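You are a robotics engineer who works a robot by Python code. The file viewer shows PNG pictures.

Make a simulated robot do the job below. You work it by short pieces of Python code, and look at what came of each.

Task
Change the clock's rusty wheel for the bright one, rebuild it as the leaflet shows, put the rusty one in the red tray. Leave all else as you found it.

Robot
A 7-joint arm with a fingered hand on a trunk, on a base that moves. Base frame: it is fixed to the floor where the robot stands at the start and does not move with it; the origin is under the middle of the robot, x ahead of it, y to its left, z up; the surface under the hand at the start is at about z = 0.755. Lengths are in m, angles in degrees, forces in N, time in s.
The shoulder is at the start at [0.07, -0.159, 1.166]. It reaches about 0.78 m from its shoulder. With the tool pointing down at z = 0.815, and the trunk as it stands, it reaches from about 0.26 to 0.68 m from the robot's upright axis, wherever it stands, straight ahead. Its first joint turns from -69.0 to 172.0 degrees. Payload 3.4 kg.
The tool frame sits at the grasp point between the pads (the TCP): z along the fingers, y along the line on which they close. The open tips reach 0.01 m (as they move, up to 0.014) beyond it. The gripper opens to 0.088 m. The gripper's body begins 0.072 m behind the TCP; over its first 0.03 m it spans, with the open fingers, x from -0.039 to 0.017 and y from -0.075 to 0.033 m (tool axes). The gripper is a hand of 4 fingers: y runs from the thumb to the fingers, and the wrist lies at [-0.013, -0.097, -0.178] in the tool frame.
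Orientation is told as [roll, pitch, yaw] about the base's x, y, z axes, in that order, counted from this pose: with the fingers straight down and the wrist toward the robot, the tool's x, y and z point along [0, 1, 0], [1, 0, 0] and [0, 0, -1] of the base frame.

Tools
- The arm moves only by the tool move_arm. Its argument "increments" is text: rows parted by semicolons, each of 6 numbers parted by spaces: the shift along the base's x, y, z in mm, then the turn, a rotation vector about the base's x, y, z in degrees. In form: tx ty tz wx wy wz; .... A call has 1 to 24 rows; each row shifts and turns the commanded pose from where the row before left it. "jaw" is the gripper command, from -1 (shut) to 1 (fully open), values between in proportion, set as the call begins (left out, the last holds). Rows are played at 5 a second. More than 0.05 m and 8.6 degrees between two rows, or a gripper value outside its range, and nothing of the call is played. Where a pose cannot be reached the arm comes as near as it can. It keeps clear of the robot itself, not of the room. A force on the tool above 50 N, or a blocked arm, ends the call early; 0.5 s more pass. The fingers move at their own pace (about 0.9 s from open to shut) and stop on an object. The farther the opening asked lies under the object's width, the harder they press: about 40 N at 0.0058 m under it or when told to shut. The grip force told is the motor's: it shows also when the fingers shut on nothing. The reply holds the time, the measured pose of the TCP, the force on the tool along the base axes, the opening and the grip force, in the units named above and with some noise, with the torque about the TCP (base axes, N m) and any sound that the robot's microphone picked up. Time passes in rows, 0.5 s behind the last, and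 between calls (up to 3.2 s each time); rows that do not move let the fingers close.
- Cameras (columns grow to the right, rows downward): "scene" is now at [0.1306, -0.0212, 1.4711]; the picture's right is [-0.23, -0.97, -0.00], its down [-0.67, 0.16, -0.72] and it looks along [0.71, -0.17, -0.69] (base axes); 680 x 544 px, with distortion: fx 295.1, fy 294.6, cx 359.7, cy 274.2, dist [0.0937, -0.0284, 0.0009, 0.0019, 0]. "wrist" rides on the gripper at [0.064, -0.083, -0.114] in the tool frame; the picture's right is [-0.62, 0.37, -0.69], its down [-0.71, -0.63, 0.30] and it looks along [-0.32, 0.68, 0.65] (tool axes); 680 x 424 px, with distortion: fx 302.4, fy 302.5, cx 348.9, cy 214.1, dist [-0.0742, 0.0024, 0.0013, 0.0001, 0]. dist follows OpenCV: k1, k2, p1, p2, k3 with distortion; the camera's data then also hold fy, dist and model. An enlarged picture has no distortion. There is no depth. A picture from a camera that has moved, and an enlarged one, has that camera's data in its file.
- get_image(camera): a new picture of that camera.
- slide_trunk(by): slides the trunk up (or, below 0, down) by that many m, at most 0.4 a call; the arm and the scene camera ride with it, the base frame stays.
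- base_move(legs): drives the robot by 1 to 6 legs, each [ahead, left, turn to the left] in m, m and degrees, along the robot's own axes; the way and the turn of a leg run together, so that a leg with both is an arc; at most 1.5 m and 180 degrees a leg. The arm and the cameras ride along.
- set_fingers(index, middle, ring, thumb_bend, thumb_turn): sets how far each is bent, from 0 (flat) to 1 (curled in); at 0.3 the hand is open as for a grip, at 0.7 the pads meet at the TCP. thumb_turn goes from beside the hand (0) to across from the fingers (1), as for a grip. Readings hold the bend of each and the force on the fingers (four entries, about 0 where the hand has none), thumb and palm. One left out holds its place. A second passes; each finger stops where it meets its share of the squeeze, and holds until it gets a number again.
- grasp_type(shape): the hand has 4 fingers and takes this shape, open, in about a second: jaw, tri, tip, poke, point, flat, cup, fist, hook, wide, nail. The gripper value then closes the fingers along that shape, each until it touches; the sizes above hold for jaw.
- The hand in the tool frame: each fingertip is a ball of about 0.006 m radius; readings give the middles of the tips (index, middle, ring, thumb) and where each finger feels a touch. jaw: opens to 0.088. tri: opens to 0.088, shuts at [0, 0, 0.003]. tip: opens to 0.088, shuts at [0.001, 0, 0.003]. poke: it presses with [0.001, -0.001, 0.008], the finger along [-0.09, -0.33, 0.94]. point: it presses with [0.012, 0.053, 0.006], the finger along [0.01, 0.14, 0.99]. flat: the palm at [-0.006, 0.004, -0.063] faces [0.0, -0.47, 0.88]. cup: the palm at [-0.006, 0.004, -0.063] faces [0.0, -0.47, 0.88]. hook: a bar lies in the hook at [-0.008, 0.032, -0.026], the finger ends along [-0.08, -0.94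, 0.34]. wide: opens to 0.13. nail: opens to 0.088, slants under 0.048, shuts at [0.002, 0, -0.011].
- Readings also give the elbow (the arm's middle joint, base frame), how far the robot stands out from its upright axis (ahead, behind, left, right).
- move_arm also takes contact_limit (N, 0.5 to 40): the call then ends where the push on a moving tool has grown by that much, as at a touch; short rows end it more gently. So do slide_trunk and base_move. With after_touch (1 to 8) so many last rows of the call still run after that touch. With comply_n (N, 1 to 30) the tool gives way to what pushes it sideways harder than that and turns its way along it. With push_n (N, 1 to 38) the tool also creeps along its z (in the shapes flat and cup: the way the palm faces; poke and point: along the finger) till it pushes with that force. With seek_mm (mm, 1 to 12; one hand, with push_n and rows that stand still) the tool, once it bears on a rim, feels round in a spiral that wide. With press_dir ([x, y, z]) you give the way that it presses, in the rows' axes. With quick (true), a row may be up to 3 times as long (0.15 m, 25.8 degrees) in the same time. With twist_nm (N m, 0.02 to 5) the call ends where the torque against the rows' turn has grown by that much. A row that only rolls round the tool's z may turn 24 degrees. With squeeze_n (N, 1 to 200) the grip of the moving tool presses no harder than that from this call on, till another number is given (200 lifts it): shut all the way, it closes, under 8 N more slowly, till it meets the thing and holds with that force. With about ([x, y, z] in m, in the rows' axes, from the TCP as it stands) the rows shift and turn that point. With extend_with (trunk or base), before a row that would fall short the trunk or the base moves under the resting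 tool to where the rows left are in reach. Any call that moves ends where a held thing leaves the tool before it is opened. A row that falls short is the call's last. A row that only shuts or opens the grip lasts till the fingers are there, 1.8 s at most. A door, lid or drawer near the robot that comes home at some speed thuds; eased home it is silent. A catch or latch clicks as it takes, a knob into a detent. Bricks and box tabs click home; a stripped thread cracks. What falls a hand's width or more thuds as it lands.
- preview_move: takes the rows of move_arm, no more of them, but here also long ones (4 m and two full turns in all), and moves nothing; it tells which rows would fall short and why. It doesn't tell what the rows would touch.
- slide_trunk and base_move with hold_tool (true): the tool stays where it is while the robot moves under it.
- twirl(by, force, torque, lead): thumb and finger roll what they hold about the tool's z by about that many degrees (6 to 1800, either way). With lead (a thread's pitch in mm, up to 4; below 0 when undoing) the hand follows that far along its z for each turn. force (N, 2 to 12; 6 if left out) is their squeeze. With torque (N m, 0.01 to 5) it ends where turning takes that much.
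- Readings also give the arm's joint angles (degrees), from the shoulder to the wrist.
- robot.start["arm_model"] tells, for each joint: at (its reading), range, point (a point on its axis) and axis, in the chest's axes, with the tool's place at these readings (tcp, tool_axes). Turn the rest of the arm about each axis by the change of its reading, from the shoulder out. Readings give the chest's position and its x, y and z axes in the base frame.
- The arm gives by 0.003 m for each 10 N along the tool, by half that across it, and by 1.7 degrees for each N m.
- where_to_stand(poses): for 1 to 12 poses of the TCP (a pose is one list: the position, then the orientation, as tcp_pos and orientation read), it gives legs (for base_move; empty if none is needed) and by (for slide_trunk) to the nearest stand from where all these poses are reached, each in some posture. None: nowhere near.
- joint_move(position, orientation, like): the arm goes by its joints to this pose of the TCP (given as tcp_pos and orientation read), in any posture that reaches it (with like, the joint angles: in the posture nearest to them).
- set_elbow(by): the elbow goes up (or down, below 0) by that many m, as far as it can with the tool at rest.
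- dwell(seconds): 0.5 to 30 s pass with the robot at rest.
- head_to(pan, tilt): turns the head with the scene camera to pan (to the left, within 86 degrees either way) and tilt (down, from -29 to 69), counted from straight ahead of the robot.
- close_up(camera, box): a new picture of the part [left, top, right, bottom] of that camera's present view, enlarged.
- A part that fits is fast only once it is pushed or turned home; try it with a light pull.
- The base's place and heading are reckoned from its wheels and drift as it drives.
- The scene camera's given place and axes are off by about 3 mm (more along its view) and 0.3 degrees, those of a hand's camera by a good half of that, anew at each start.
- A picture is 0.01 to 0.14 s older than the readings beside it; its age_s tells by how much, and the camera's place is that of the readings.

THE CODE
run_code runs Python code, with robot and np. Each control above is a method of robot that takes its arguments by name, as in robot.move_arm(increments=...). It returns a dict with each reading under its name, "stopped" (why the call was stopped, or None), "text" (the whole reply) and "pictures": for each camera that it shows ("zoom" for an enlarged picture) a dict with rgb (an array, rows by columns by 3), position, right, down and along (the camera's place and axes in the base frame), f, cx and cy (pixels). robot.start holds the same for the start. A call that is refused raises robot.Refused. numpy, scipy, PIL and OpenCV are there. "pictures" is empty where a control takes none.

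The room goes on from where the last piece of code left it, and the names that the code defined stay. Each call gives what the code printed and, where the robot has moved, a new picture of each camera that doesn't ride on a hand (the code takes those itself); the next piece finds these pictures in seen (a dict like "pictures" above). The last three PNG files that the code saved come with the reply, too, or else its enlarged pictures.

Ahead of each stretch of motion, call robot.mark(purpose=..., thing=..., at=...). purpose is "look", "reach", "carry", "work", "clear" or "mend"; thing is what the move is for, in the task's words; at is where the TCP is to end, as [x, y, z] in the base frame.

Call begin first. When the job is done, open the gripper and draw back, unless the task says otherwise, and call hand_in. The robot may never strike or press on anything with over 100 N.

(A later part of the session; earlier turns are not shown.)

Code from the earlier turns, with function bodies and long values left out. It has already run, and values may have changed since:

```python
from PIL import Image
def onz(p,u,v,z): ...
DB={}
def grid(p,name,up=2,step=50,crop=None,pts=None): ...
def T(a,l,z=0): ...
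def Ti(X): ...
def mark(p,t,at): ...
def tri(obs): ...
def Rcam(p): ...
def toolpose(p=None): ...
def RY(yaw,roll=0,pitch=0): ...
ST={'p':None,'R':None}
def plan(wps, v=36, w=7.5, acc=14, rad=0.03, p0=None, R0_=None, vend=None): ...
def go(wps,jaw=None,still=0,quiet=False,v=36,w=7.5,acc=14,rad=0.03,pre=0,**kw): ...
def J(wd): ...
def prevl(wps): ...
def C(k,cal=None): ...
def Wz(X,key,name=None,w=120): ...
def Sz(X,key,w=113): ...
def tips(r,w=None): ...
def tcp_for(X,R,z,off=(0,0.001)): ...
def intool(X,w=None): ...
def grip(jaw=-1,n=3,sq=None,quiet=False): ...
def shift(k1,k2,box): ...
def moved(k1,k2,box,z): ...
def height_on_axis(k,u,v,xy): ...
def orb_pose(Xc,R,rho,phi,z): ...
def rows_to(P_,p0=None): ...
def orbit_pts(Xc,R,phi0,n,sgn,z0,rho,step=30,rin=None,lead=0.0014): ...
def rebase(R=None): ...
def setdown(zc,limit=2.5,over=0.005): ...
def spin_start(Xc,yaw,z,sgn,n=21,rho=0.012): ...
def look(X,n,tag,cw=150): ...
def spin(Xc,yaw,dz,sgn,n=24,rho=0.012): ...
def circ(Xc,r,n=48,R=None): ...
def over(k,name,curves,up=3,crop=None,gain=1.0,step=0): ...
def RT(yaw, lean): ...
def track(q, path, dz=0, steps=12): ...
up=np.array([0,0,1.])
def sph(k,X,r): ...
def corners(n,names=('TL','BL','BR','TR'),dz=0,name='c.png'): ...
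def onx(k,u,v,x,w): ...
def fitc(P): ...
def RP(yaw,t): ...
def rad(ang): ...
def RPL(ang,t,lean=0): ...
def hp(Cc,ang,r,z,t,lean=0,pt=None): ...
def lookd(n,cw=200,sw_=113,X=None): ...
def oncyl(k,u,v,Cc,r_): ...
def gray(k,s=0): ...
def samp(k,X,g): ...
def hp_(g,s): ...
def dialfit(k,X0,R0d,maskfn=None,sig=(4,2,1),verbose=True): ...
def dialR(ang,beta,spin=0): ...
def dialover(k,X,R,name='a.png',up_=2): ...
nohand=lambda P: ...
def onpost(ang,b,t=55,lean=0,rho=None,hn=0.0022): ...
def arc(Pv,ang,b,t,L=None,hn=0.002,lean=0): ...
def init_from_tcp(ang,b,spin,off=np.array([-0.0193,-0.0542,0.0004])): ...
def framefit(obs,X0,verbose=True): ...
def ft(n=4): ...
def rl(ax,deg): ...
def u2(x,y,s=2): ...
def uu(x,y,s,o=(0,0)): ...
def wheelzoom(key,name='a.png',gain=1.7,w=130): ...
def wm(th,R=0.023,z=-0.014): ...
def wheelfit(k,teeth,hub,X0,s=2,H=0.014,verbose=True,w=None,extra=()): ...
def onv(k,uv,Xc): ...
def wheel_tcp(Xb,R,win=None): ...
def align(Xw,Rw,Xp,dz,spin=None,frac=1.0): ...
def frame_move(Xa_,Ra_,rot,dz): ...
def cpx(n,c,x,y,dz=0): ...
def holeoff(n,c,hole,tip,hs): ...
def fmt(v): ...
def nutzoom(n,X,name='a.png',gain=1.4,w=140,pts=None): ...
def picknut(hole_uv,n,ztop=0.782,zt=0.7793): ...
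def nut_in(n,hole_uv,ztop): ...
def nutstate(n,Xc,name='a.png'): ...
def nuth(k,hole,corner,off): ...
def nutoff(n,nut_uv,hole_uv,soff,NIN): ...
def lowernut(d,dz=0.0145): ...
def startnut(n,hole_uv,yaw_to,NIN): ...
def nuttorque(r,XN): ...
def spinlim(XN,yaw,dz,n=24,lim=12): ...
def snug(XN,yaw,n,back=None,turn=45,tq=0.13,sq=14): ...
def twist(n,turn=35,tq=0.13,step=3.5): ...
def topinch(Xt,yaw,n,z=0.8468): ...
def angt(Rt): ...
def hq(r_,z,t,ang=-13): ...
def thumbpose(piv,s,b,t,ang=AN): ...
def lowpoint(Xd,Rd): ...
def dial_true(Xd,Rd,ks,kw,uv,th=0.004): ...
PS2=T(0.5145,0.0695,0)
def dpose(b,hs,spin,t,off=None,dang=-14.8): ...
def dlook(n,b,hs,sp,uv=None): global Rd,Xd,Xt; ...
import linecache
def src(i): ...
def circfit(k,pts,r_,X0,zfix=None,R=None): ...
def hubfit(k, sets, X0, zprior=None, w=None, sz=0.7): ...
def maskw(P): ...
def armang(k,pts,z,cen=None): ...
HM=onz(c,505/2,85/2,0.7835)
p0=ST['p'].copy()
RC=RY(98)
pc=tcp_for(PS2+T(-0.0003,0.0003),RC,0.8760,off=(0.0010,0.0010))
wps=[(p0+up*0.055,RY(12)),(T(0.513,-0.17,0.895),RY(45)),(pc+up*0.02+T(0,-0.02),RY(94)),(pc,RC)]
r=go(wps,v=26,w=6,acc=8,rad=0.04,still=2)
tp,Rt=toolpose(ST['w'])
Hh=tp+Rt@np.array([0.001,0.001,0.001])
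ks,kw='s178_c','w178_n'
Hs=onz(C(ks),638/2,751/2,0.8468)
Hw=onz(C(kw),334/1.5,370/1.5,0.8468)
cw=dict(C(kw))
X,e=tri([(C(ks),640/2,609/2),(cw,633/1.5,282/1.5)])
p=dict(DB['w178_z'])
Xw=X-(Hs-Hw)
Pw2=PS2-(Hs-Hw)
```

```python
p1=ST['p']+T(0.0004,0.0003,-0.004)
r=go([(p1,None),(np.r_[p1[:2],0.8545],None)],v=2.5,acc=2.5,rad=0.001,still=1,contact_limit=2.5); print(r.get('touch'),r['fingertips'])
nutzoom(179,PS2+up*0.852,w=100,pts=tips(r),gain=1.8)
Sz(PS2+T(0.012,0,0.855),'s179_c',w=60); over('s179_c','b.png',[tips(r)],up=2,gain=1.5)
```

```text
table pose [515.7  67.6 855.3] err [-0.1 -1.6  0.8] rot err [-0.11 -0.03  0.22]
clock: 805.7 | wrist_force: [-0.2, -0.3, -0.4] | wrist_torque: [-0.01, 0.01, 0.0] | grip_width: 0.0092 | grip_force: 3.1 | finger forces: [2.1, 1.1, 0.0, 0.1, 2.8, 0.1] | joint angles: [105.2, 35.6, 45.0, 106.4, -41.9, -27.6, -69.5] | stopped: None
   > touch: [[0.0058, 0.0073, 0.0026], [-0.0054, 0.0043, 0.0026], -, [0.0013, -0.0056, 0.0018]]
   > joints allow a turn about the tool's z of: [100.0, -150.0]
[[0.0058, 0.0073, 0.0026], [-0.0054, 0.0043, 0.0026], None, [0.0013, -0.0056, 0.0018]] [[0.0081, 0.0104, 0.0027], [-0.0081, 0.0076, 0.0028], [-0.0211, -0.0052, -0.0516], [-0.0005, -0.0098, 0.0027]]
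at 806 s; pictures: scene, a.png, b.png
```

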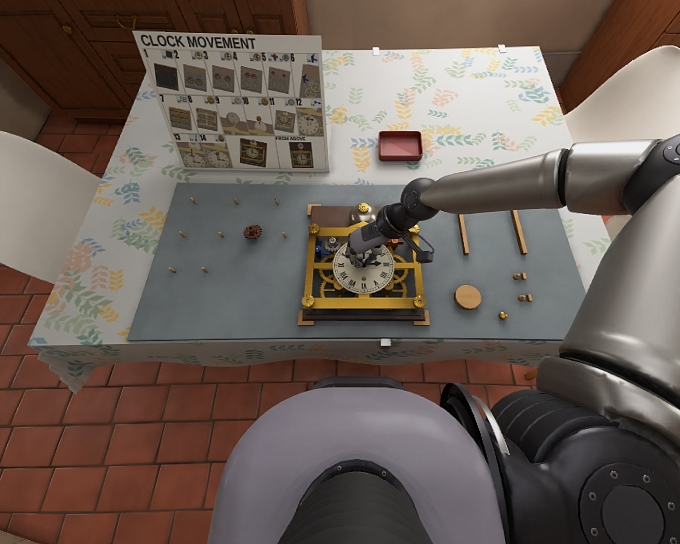

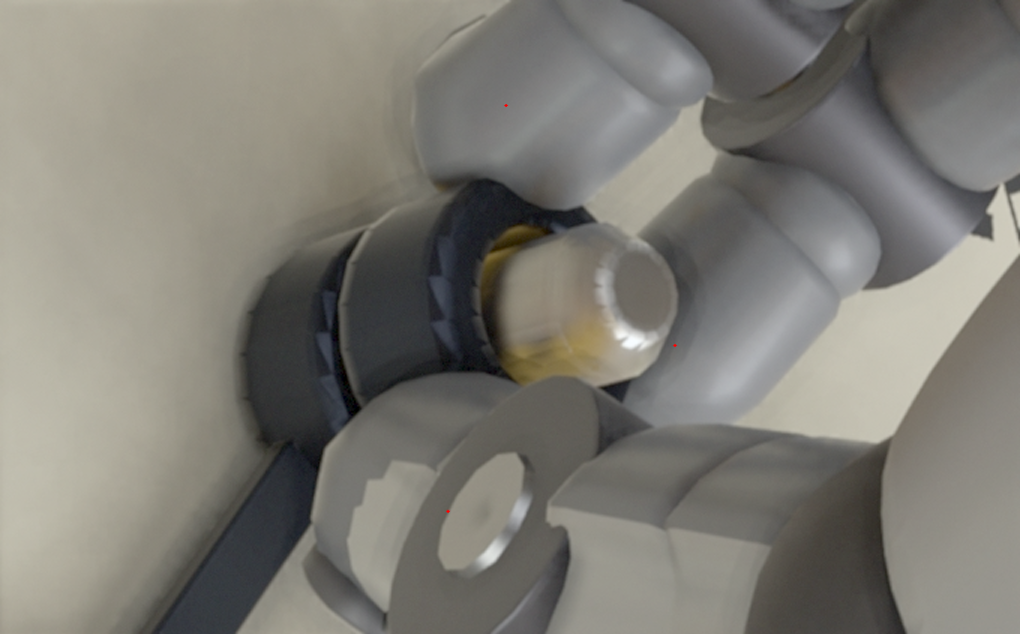

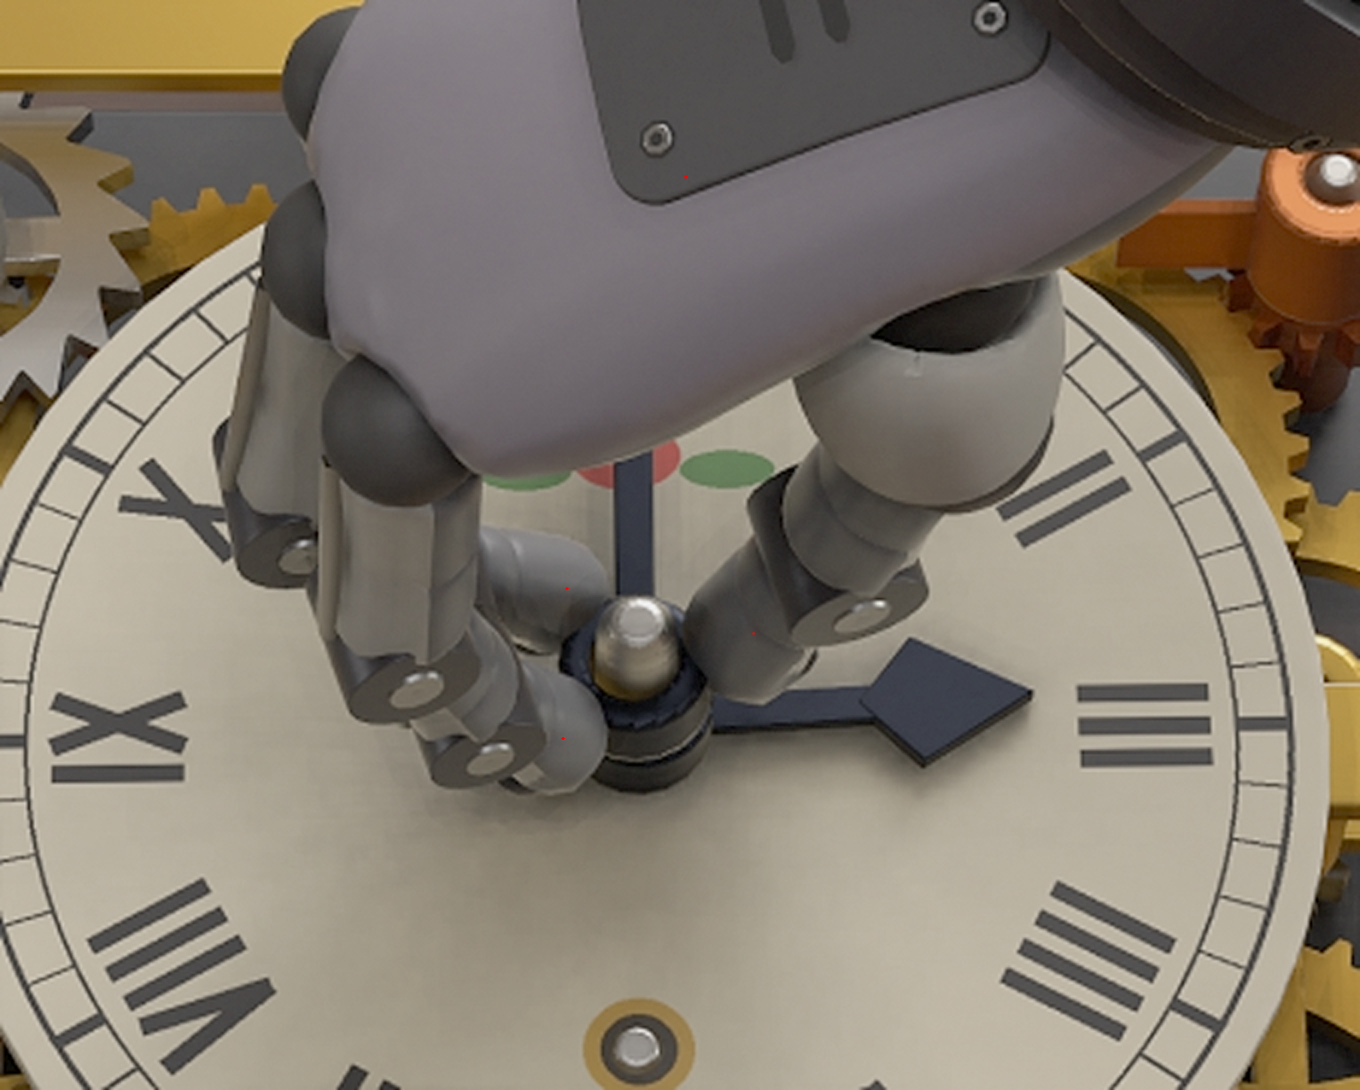

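```python
p0=ST['p'].copy()
mark('clear','minute hand',p0+up*0.025)
r=go([(p0+up*0.025,None)],v=10,acc=5,pre=3,jaw=J(0.026))
nutzoom(180,PS2+up*0.852,w=120,gain=1.8)
Sz(PS2+T(0.012,0,0.855),'s180_c',w=60); over('s180_c','b.png',[tips(r)],up=2,gain=1.5)
Sz(T(0.415,-0.247,0.775),'s180_k',w=57); grid(DB['s180_k'],'c.png',up=4,step=20,crop=(260,200,420,340))
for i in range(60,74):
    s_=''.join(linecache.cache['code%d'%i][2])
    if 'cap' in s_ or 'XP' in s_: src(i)
```

```text
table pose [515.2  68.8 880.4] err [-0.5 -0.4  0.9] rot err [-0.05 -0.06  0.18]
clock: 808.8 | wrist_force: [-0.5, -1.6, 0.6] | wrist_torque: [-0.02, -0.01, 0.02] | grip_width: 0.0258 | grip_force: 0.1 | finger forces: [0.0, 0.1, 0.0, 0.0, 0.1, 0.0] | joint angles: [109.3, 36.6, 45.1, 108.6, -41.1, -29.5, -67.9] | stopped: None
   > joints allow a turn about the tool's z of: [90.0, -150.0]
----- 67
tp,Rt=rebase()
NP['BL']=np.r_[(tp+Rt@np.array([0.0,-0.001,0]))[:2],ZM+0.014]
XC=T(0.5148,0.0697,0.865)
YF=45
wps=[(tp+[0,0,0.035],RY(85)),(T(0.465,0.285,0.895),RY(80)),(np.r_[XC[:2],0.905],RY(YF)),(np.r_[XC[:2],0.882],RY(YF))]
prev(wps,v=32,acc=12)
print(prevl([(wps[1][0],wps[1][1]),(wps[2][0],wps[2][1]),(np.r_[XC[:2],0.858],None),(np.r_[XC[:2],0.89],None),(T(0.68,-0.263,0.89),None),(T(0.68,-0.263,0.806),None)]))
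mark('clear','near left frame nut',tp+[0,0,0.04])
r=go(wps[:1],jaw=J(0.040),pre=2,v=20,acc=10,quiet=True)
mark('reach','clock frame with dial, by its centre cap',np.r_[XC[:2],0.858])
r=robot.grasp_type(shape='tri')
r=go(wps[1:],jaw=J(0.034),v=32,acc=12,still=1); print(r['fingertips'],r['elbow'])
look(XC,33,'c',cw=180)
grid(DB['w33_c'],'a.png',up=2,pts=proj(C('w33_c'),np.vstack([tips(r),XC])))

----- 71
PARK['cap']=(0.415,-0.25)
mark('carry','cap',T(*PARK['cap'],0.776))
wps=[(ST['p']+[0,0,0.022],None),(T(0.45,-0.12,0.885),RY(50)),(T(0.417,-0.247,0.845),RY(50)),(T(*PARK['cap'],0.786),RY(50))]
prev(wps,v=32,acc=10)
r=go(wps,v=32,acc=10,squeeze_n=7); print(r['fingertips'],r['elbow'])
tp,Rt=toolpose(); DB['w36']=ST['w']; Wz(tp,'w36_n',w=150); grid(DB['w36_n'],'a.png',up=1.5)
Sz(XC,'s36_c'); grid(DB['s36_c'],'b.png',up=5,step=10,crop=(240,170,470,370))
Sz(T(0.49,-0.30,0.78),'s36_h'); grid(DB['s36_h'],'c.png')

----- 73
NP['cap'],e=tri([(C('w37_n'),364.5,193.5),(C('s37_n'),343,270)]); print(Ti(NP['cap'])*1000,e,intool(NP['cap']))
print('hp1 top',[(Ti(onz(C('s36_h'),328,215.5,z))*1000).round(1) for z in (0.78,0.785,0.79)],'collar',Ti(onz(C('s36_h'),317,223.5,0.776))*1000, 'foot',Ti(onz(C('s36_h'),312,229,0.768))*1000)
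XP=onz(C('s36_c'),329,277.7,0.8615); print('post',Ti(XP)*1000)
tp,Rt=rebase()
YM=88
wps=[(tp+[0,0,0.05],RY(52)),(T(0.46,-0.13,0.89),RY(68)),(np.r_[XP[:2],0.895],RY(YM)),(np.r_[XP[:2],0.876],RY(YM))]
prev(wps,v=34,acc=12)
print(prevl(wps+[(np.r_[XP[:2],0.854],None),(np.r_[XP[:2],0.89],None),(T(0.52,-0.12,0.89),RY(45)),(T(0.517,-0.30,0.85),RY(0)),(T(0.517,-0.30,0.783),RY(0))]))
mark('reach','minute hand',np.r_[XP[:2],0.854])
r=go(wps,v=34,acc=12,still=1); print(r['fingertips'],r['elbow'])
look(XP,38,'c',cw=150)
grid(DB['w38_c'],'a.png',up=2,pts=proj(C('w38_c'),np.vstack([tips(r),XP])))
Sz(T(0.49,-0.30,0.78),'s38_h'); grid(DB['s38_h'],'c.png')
at 809 s; pictures: scene, a.png, b.png, c.png
```

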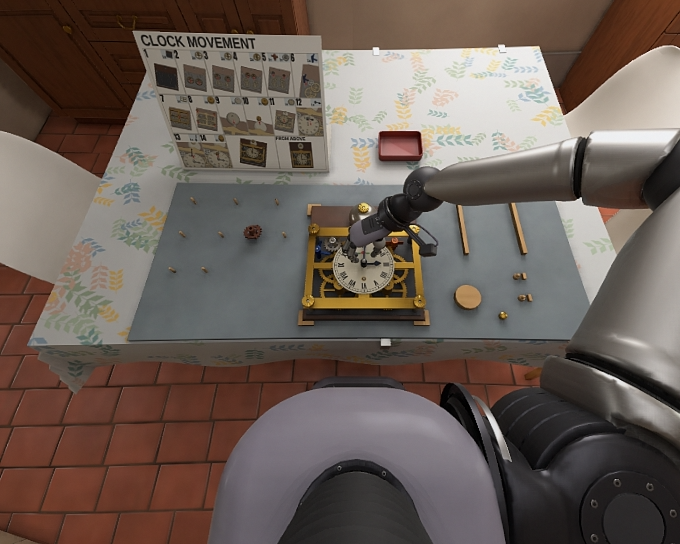

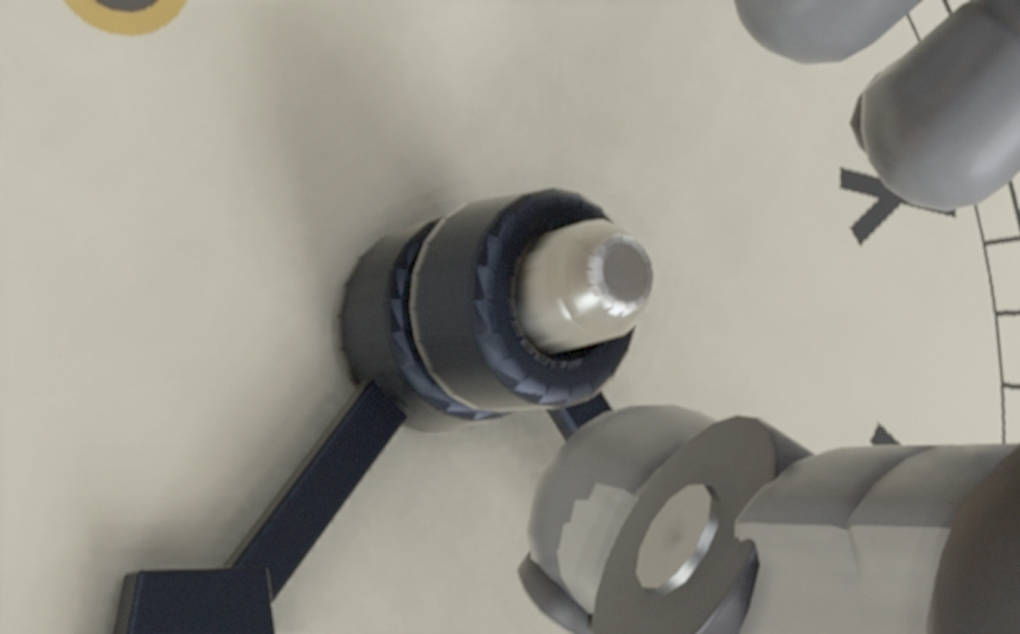

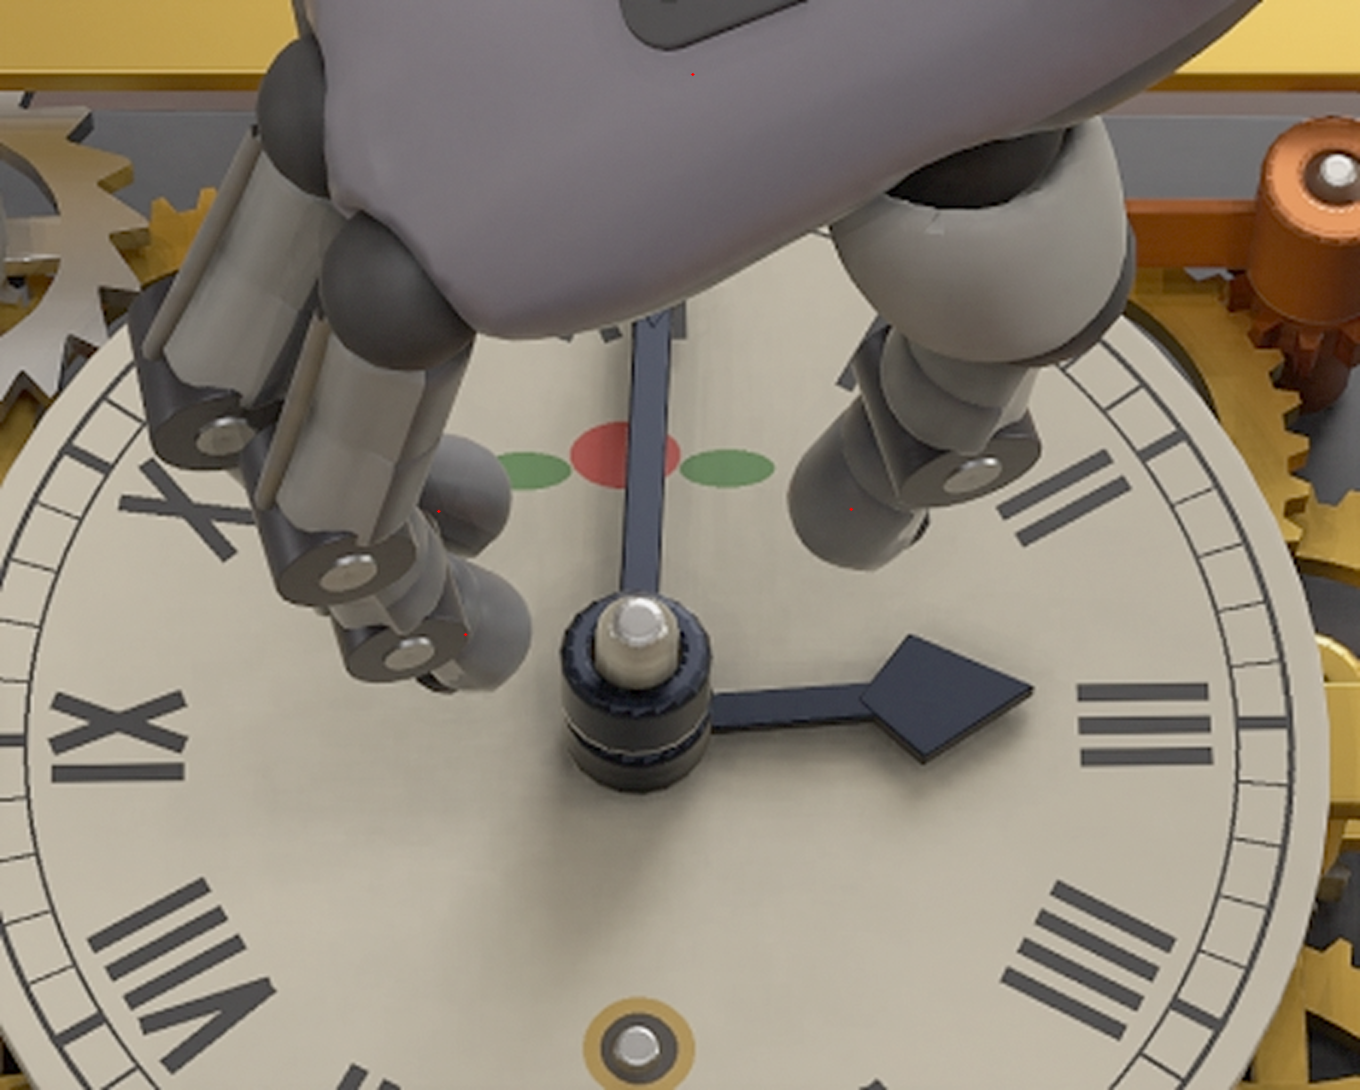

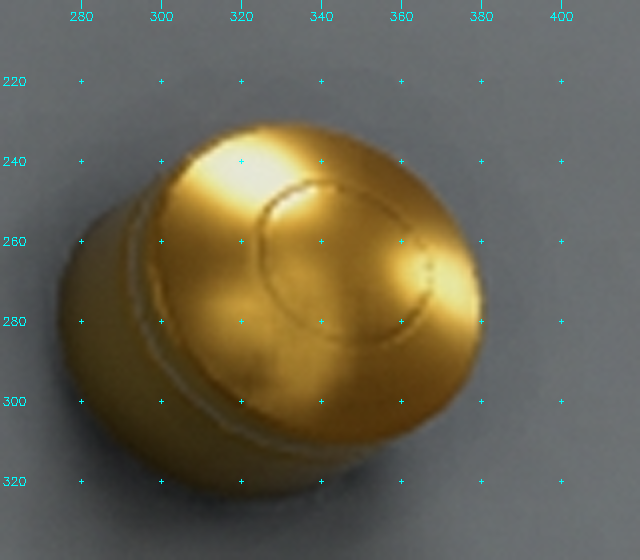

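```python
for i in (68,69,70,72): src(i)
print([k for k in DB if k[1:3] in('33','34','35','36','37') and (len(k)==3 or k[3]=='_')])
for i in (33,34,35,36,37):
    if 'w%d'%i in DB:
        tp,Rt=toolpose(DB['w%d'%i]); print(i,(Ti(tp)*1000).round(1),angt(Rt))
ks2=[k for k in DB if k[0]=='w' and k[1:3] in('33','34','35','36','37') and len(k)>3 and k[3]=='_']
ims=[np.clip(255*(DB[k]['rgb']/255.)**(1/1.4),0,255).astype(np.uint8) for k in ks2]; print(ks2)
while len(ims)%2: ims.append(ims[0]*0)
Image.fromarray(np.vstack([np.hstack(ims[i:i+2]) for i in range(0,len(ims),2)])).save('a.png')
grid(DB['s33_c'],'b.png',up=7,step=10,crop=(280,230,400,340))
```

```text
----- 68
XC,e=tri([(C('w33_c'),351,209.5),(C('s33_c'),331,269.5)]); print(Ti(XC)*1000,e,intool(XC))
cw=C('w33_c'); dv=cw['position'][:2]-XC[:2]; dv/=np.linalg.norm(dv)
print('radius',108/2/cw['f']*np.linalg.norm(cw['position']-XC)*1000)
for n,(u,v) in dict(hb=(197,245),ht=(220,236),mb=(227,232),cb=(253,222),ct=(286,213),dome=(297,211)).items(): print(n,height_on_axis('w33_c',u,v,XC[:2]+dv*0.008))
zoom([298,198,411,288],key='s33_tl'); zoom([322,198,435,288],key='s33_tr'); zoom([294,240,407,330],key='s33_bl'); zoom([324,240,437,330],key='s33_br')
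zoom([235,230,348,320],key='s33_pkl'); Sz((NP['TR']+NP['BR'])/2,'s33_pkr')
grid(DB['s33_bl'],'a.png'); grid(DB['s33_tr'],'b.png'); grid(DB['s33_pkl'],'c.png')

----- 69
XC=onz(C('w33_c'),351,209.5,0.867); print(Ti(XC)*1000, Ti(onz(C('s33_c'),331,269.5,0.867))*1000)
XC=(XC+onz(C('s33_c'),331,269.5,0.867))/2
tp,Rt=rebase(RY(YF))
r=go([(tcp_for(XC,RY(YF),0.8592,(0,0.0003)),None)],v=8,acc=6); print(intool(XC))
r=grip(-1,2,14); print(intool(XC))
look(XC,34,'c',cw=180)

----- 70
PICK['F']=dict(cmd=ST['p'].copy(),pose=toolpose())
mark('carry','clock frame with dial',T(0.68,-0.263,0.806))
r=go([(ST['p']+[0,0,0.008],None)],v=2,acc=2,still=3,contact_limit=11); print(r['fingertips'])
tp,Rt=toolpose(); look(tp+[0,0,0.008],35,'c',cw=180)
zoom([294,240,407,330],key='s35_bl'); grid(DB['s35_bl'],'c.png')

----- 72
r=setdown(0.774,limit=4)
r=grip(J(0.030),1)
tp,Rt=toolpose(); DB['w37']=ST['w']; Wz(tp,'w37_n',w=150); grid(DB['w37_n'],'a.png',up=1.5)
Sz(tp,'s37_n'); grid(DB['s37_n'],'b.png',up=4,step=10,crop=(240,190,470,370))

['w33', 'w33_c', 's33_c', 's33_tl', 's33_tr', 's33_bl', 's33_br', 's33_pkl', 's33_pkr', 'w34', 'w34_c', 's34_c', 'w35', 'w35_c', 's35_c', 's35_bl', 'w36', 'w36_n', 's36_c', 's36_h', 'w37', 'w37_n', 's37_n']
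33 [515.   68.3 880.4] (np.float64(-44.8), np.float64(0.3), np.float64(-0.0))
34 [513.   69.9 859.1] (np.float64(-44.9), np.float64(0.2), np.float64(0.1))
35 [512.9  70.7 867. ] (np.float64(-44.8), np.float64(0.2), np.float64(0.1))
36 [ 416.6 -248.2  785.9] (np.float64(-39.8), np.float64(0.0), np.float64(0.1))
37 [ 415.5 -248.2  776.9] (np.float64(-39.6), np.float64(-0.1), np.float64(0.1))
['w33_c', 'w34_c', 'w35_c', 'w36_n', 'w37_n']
at 809 s; pictures: a.png, b.png
```

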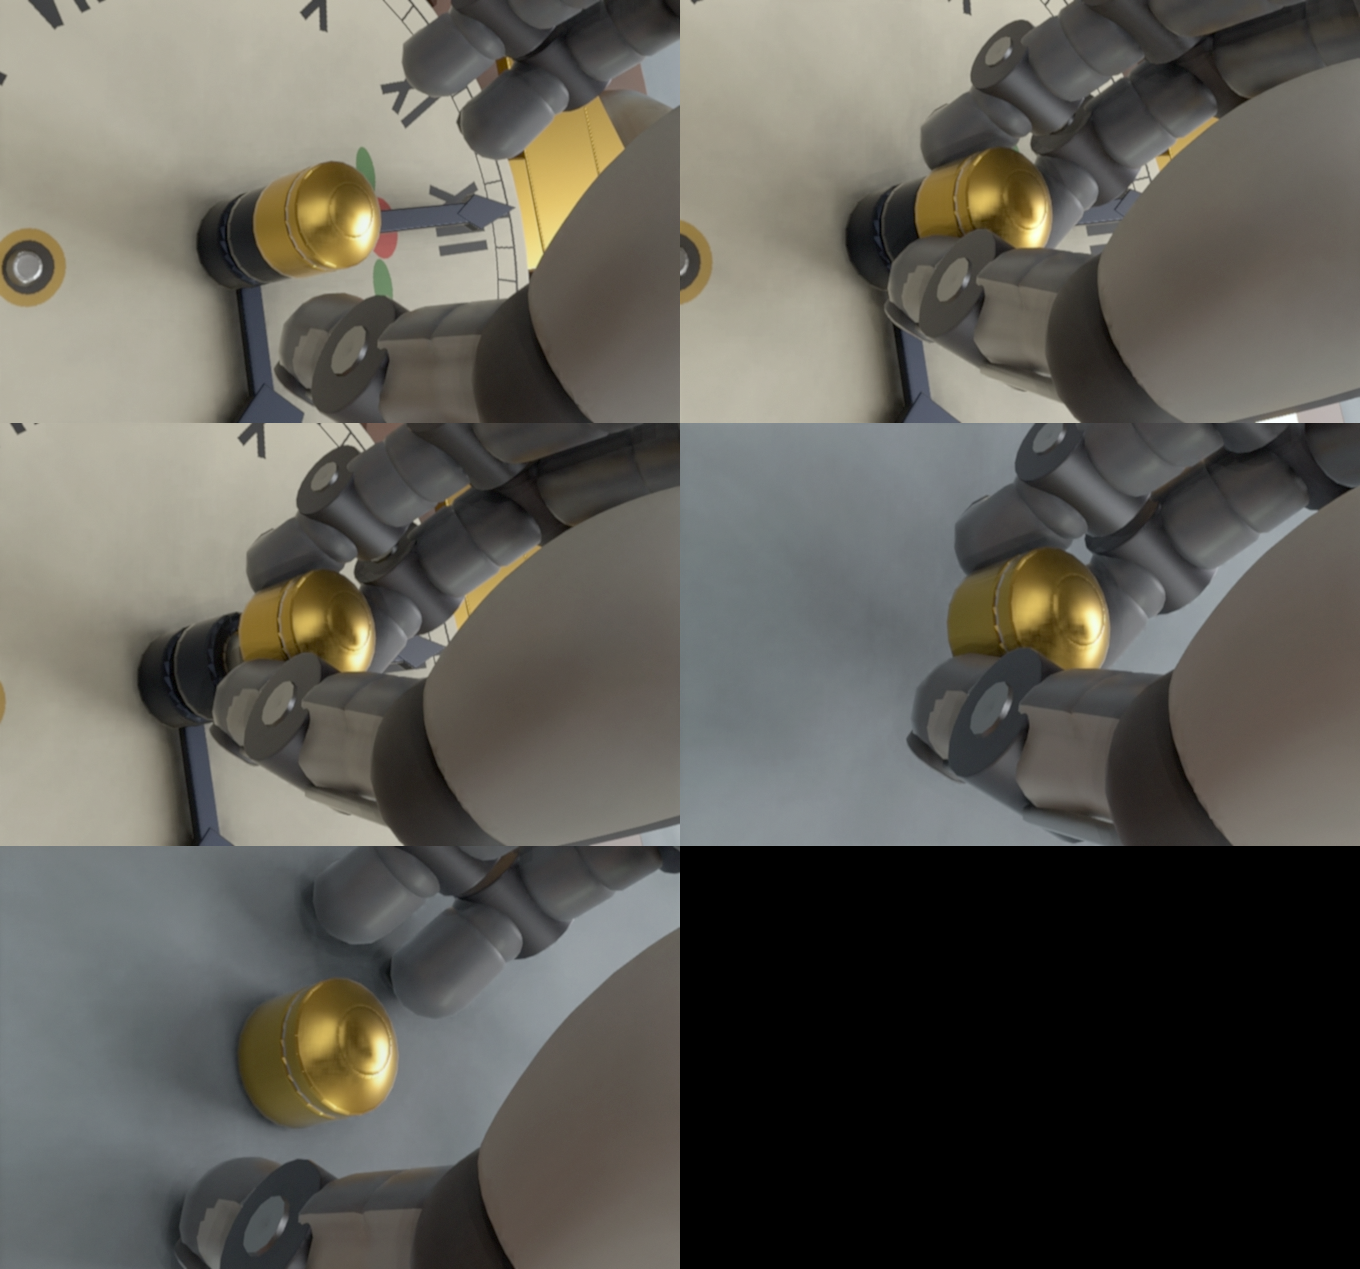

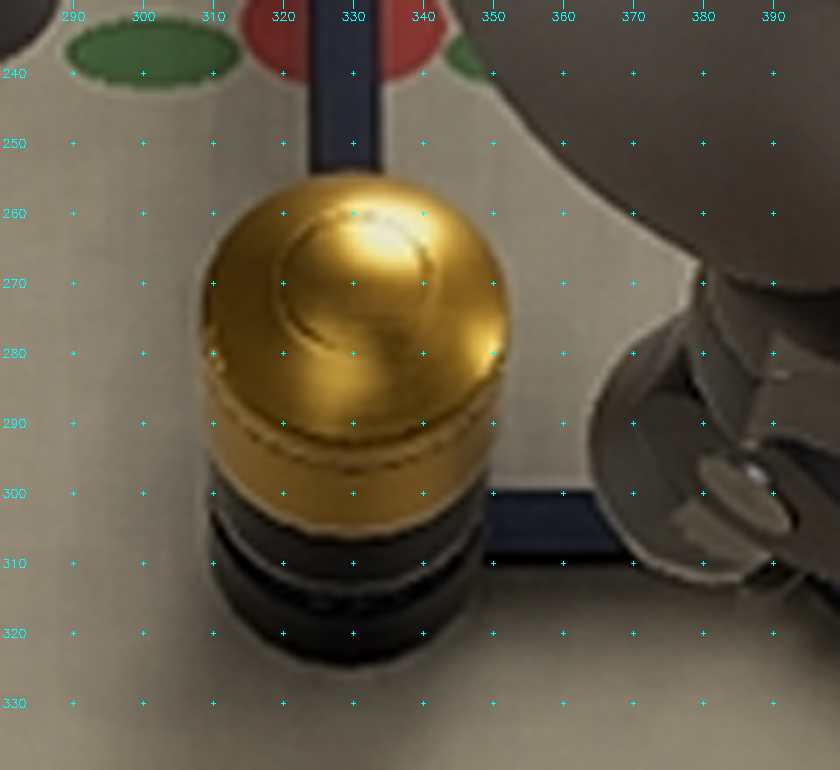

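```python
c=C('s180_k'); CP=onz(c,346,265,0.7808); print((Ti(CP)*1000).round(1))
RK=RY(60); pg=tcp_for(T(0.4148,-0.2472,0),RK,0.7770,off=(0.0005,0.0005)); p0=ST['p'].copy()
path=[(p0+T(-0.01,-0.04,0.02),RY(92)),(T(0.445,-0.16,0.885),RY(72)),(pg+up*0.055,RK),(pg+up*0.018,RK)]
RC=RY(90); pc=tcp_for(PS2,RC,0.8635,off=(0.0006,0.0008))
full=path+[(pg,RK),(pg+up*0.06,RK),(T(0.46,-0.13,0.90),RY(72)),(pc+up*0.03,RC),(pc,RC)]
print(prevl(full))
for o in track(np.array(ST['last']['joint angles']),full): print(o)
mark('reach','cap',pg)
r=go(path,v=32,acc=9,rad=0.035,still=1,jaw=J(0.028)); print(r['fingertips'],r['elbow'])
CP=T(0.4148,-0.2472,0.7808)
nutzoom(181,CP-up*0.004,w=115,pts=np.vstack([circ(CP,0.0039),circ(np.r_[CP[:2],0.768],0.0075),circ(np.r_[CP[:2],0.7775],0.0077),tips(r)]),gain=1.3)
Sz(CP+up*0.005,'s181_k',w=57); over('s181_k','b.png',[tips(r),circ(CP,0.0039)]+[circ(t,0.006,24,Rcam(DB['s181_k'])) for t in tips(r)[[0,1,3]]],up=2,gain=1.3)
```

```text
[ 414.7 -248.3  780.8]
every row is in reach
(array([117.,  45.,  39., 116., -43., -29., -64.]), np.float64(0.0), 57)
(array([169.,  67., -25., 123., -34., -30., -87.]), np.float64(0.0), 51)
(array([ 169.,   66.,  -44.,  113.,   -2.,  -28., -122.]), np.float64(0.0), 35)
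(array([ 162.,   73.,  -38.,  108.,   -7.,  -26., -121.]), np.float64(0.0), 37)
(array([ 158.,   77.,  -34.,  106.,  -11.,  -25., -119.]), np.float64(0.0), 39)
(array([ 169.,   65.,  -44.,  113.,   -1.,  -28., -122.]), np.float64(0.0), 34)
(array([ 155.,   51.,  -15.,  125.,   -1.,  -23., -109.]), np.float64(0.0), 37)
(array([ 125.,   24.,   26.,  113.,    7.,  -18., -100.]), np.float64(0.0), 36)
(array([ 119.,   24.,   27.,  111.,    6.,  -16., -102.]), np.float64(0.0), 38)
table pose [ 413.5 -247.7  795.9] err [-1.4  0.2  0.9] rot err [ 0.29 -0.02  0.17]
clock: 812.7 | wrist_force: [0.2, -0.5, -1.2] | wrist_torque: [-0.01, 0.02, -0.04] | grip_width: 0.0279 | grip_force: 0.0 | finger forces: [0.1, 0.0, 0.0, 0.0, 0.0, 0.0] | joint angles: [156.3, 71.4, -34.4, 108.0, -0.6, -25.7, -125.6] | stopped: None
   > joints allow a turn about the tool's z of: [20.0, -160.0]
[[0.008, 0.0202, 0.0032], [-0.0067, 0.0204, 0.0038], [-0.0202, -0.0064, -0.0463], [-0.001, -0.0198, 0.0018]] [0.1623, -0.3792, 1.2273]
at 813 s; pictures: scene, a.png, b.png
```

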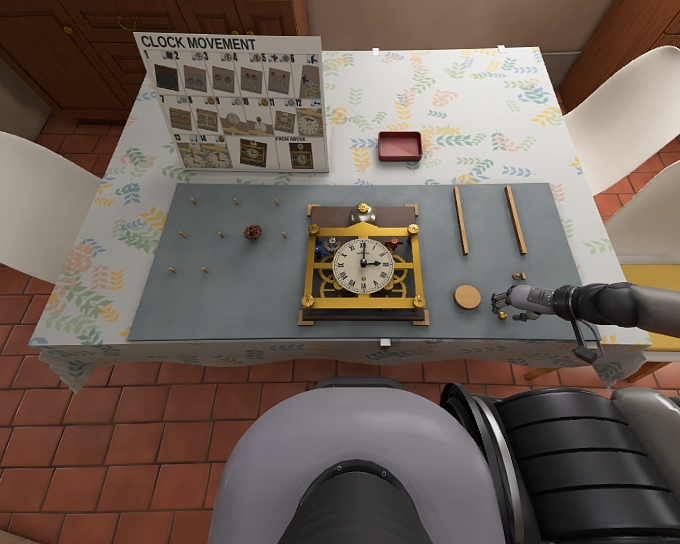

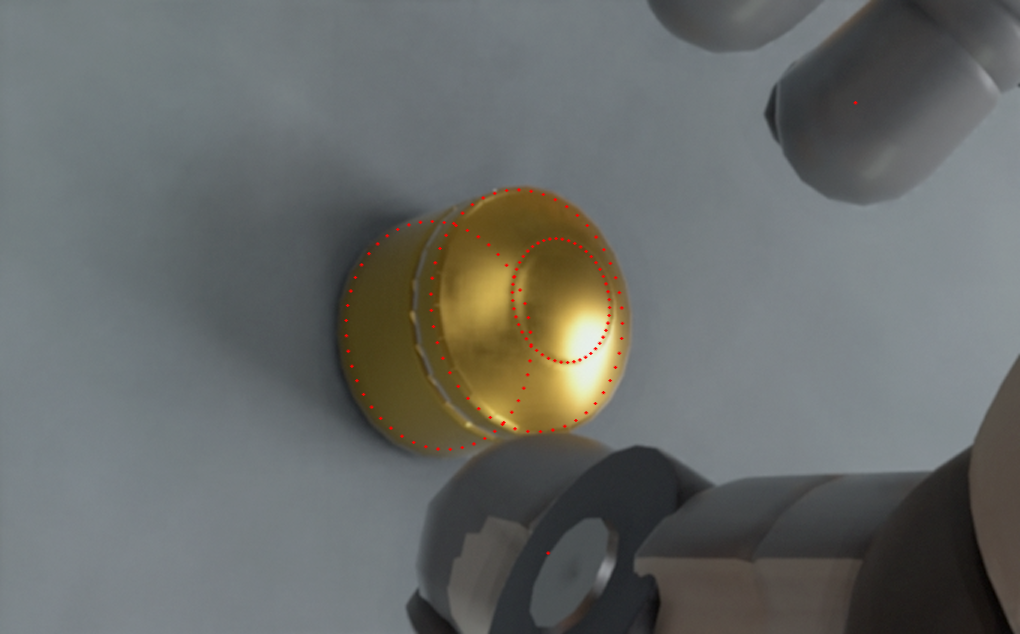

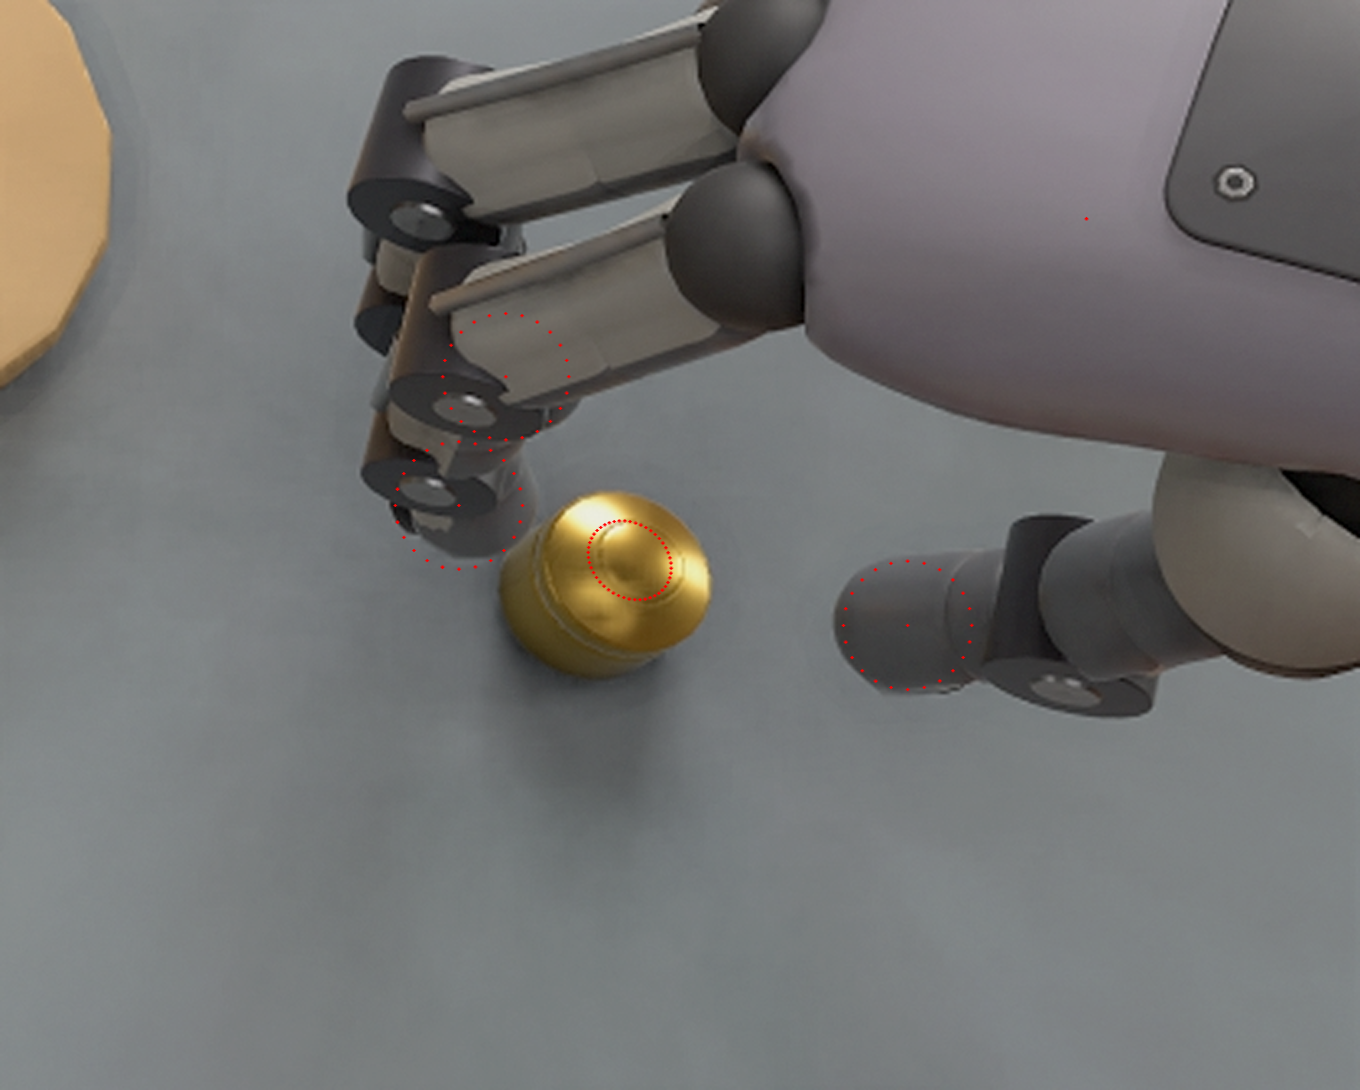

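```python
p1=ST['p']+ST['R']@np.array([-0.0014,0.0002,0])
r=go([(p1-up*0.005,None),(np.r_[p1[:2],0.7767],None)],v=5,acc=4,rad=0.002,jaw=J(0.022),contact_limit=2.5)
nutzoom(182,CP-up*0.004,w=115,name='b.png',pts=np.vstack([circ(CP,0.0039),circ(np.r_[CP[:2],0.768],0.0075),tips(r)]),gain=1.3)
r=grip(-1,3,5); print(r.get('touch'))
nutzoom(183,CP-up*0.004,w=115,pts=np.vstack([circ(CP,0.0039),circ(np.r_[CP[:2],0.768],0.0075),tips(r)]),gain=1.3)
```

```text
table pose [ 414.9 -249.2  776.9] err [-1.4 -0.8  0.2] rot err [0.21 0.03 0.13]
clock: 814.2 | wrist_force: [0.8, 0.7, -1.0] | wrist_torque: [-0.04, 0.02, 0.03] | grip_width: 0.0234 | grip_force: 0.1 | finger forces: [0.0, 0.1, 0.1, 0.0, 0.0, 0.0] | joint angles: [150.9, 75.0, -29.2, 105.2, -4.2, -25.3, -124.0] | stopped: None
   > joints allow a turn about the tool's z of: [20.0, -160.0]
table pose [ 414.9 -249.2  776.9] err [-1.4 -0.8  0.2] rot err [0.19 0.02 0.15]
clock: 816.0 | wrist_force: [0.0, 0.5, 0.2] | wrist_torque: [0.0, -0.02, -0.02] | grip_width: 0.0097 | grip_force: 4.6 | finger forces: [3.2, 1.7, 0.0, 0.0, 4.5, 0.1] | joint angles: [150.9, 75.0, -29.2, 105.2, -4.2, -25.3, -124.0] | stopped: None
   > mean force: [-0.02, -0.02, 0.16]
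   > touch: [[0.0054, 0.0074, 0.0022], [-0.0053, 0.0051, 0.0019], -, [0.0004, -0.0064, 0.0009]]
   > joints allow a turn about the tool's z of: [20.0, -160.0]
   tips [[0.0073, 0.0101, 0.004], [-0.0079, 0.0081, 0.0036], [-0.0213, -0.0065, -0.0519], [-0.0001, -0.0104, 0.0018]]
[[0.0054, 0.0074, 0.0022], [-0.0053, 0.0051, 0.0019], None, [0.0004, -0.0064, 0.0009]]
at 816 s; pictures: scene, b.png, a.png
```

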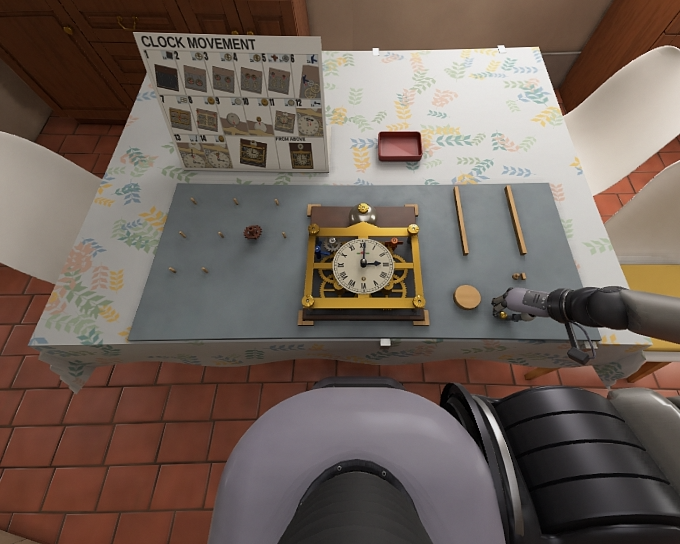

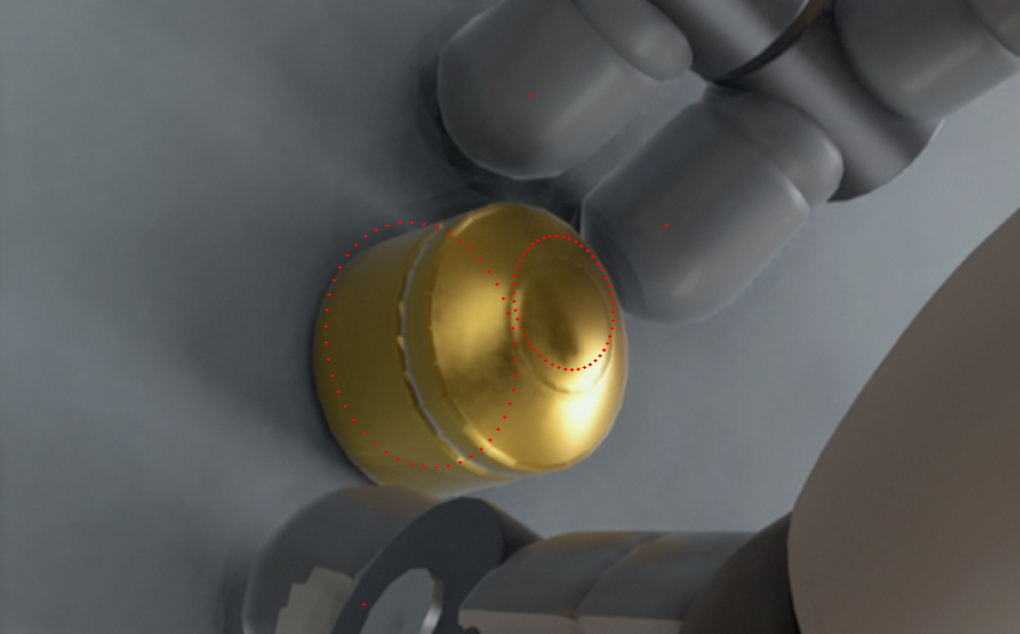

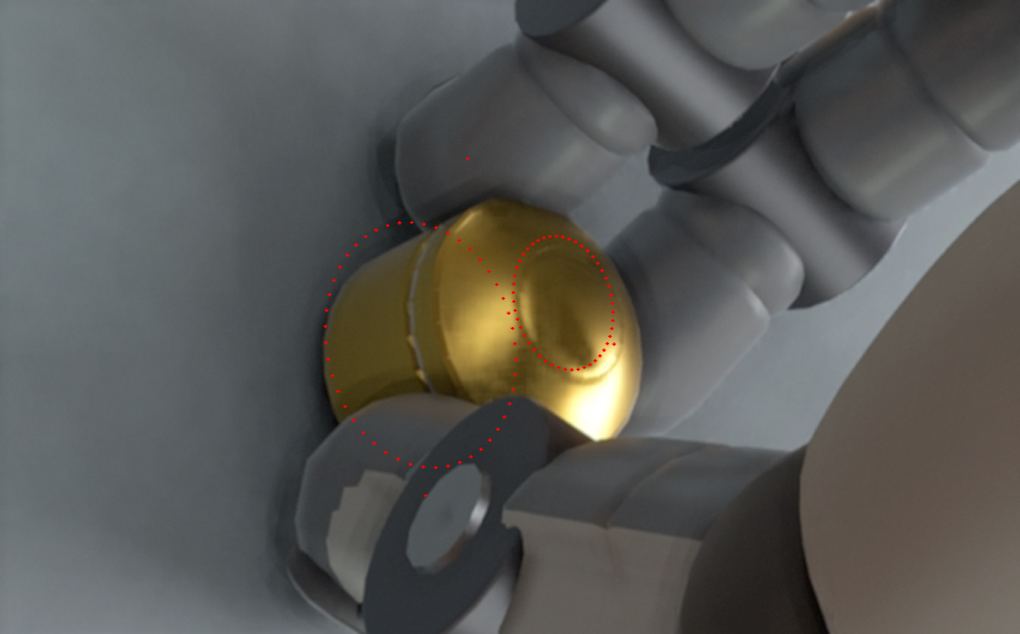

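```python
p0=ST['p'].copy(); RC=RY(90); pc=tcp_for(T(0.5140,0.0695,0),RC,0.8752,off=(0.0003,0.0010))
mark('carry','cap',np.r_[pc[:2],0.8632])
wps=[(p0+up*0.06,RK),(T(0.455,-0.14,0.897),RY(70)),(pc+up*0.02+T(-0.003,-0.02),RY(88)),(pc,RC)]
print(len(plan(wps,28,6,7,0.04)[0]))
r=go(wps,v=28,w=6,acc=7,rad=0.04,still=2); print(r.get('touch'),r['fingertips'],r['elbow'])
tp,Rt=toolpose(ST['w']); Cb=tp+Rt@np.array([0.0003,0.001,0.0089])
nutzoom(184,Cb-up*0.002,w=115,pts=np.vstack([circ(Cb,0.0076),circ(Cb+up*0.0128,0.0039),circ(PS2+up*0.8622,0.002,16),circ(PS2+up*0.8543,0.0073,24),tips(r)]),gain=1.5)
Sz(PS2+T(0.005,0,0.865),'s184_c',w=57); over('s184_c','b.png',[circ(Cb,0.0076),circ(Cb+up*0.0128,0.0039),circ(PS2+up*0.8543,0.0073,24)],up=3,gain=1.5,crop=(140,120,540,450))
```

```text
19
table pose [512.8  67.9 875.8] err [-1.5 -0.6  0.6] rot err [ 0.13  0.18 -0.12]
clock: 820.5 | wrist_force: [-0.2, 0.0, -0.6] | wrist_torque: [0.02, 0.01, 0.01] | grip_width: 0.0101 | grip_force: 5.1 | finger forces: [2.8, 1.9, 0.1, 0.0, 4.2, 0.1] | joint angles: [122.8, 21.3, 24.1, 112.1, 18.6, -17.4, -111.0] | stopped: None
   > mean force: [0.03, 0.17, -0.07]
   > touch: [[0.0063, 0.0065, 0.0017], [-0.0059, 0.0049, 0.0022], -, [-0.0003, -0.0075, 0.0012]]
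   > joints allow a turn about the tool's z of: [360.0, -160.0]
[[0.0063, 0.0065, 0.0017], [-0.0059, 0.0049, 0.0022], None, [-0.0003, -0.0075, 0.0012]] [[0.0073, 0.0101, 0.004], [-0.0079, 0.0081, 0.0036], [-0.021, -0.0042, -0.0541], [-0.0007, -0.0116, 0.0018]] [0.3812, -0.2401, 1.2904]
at 820 s; pictures: scene, a.png, b.png
```

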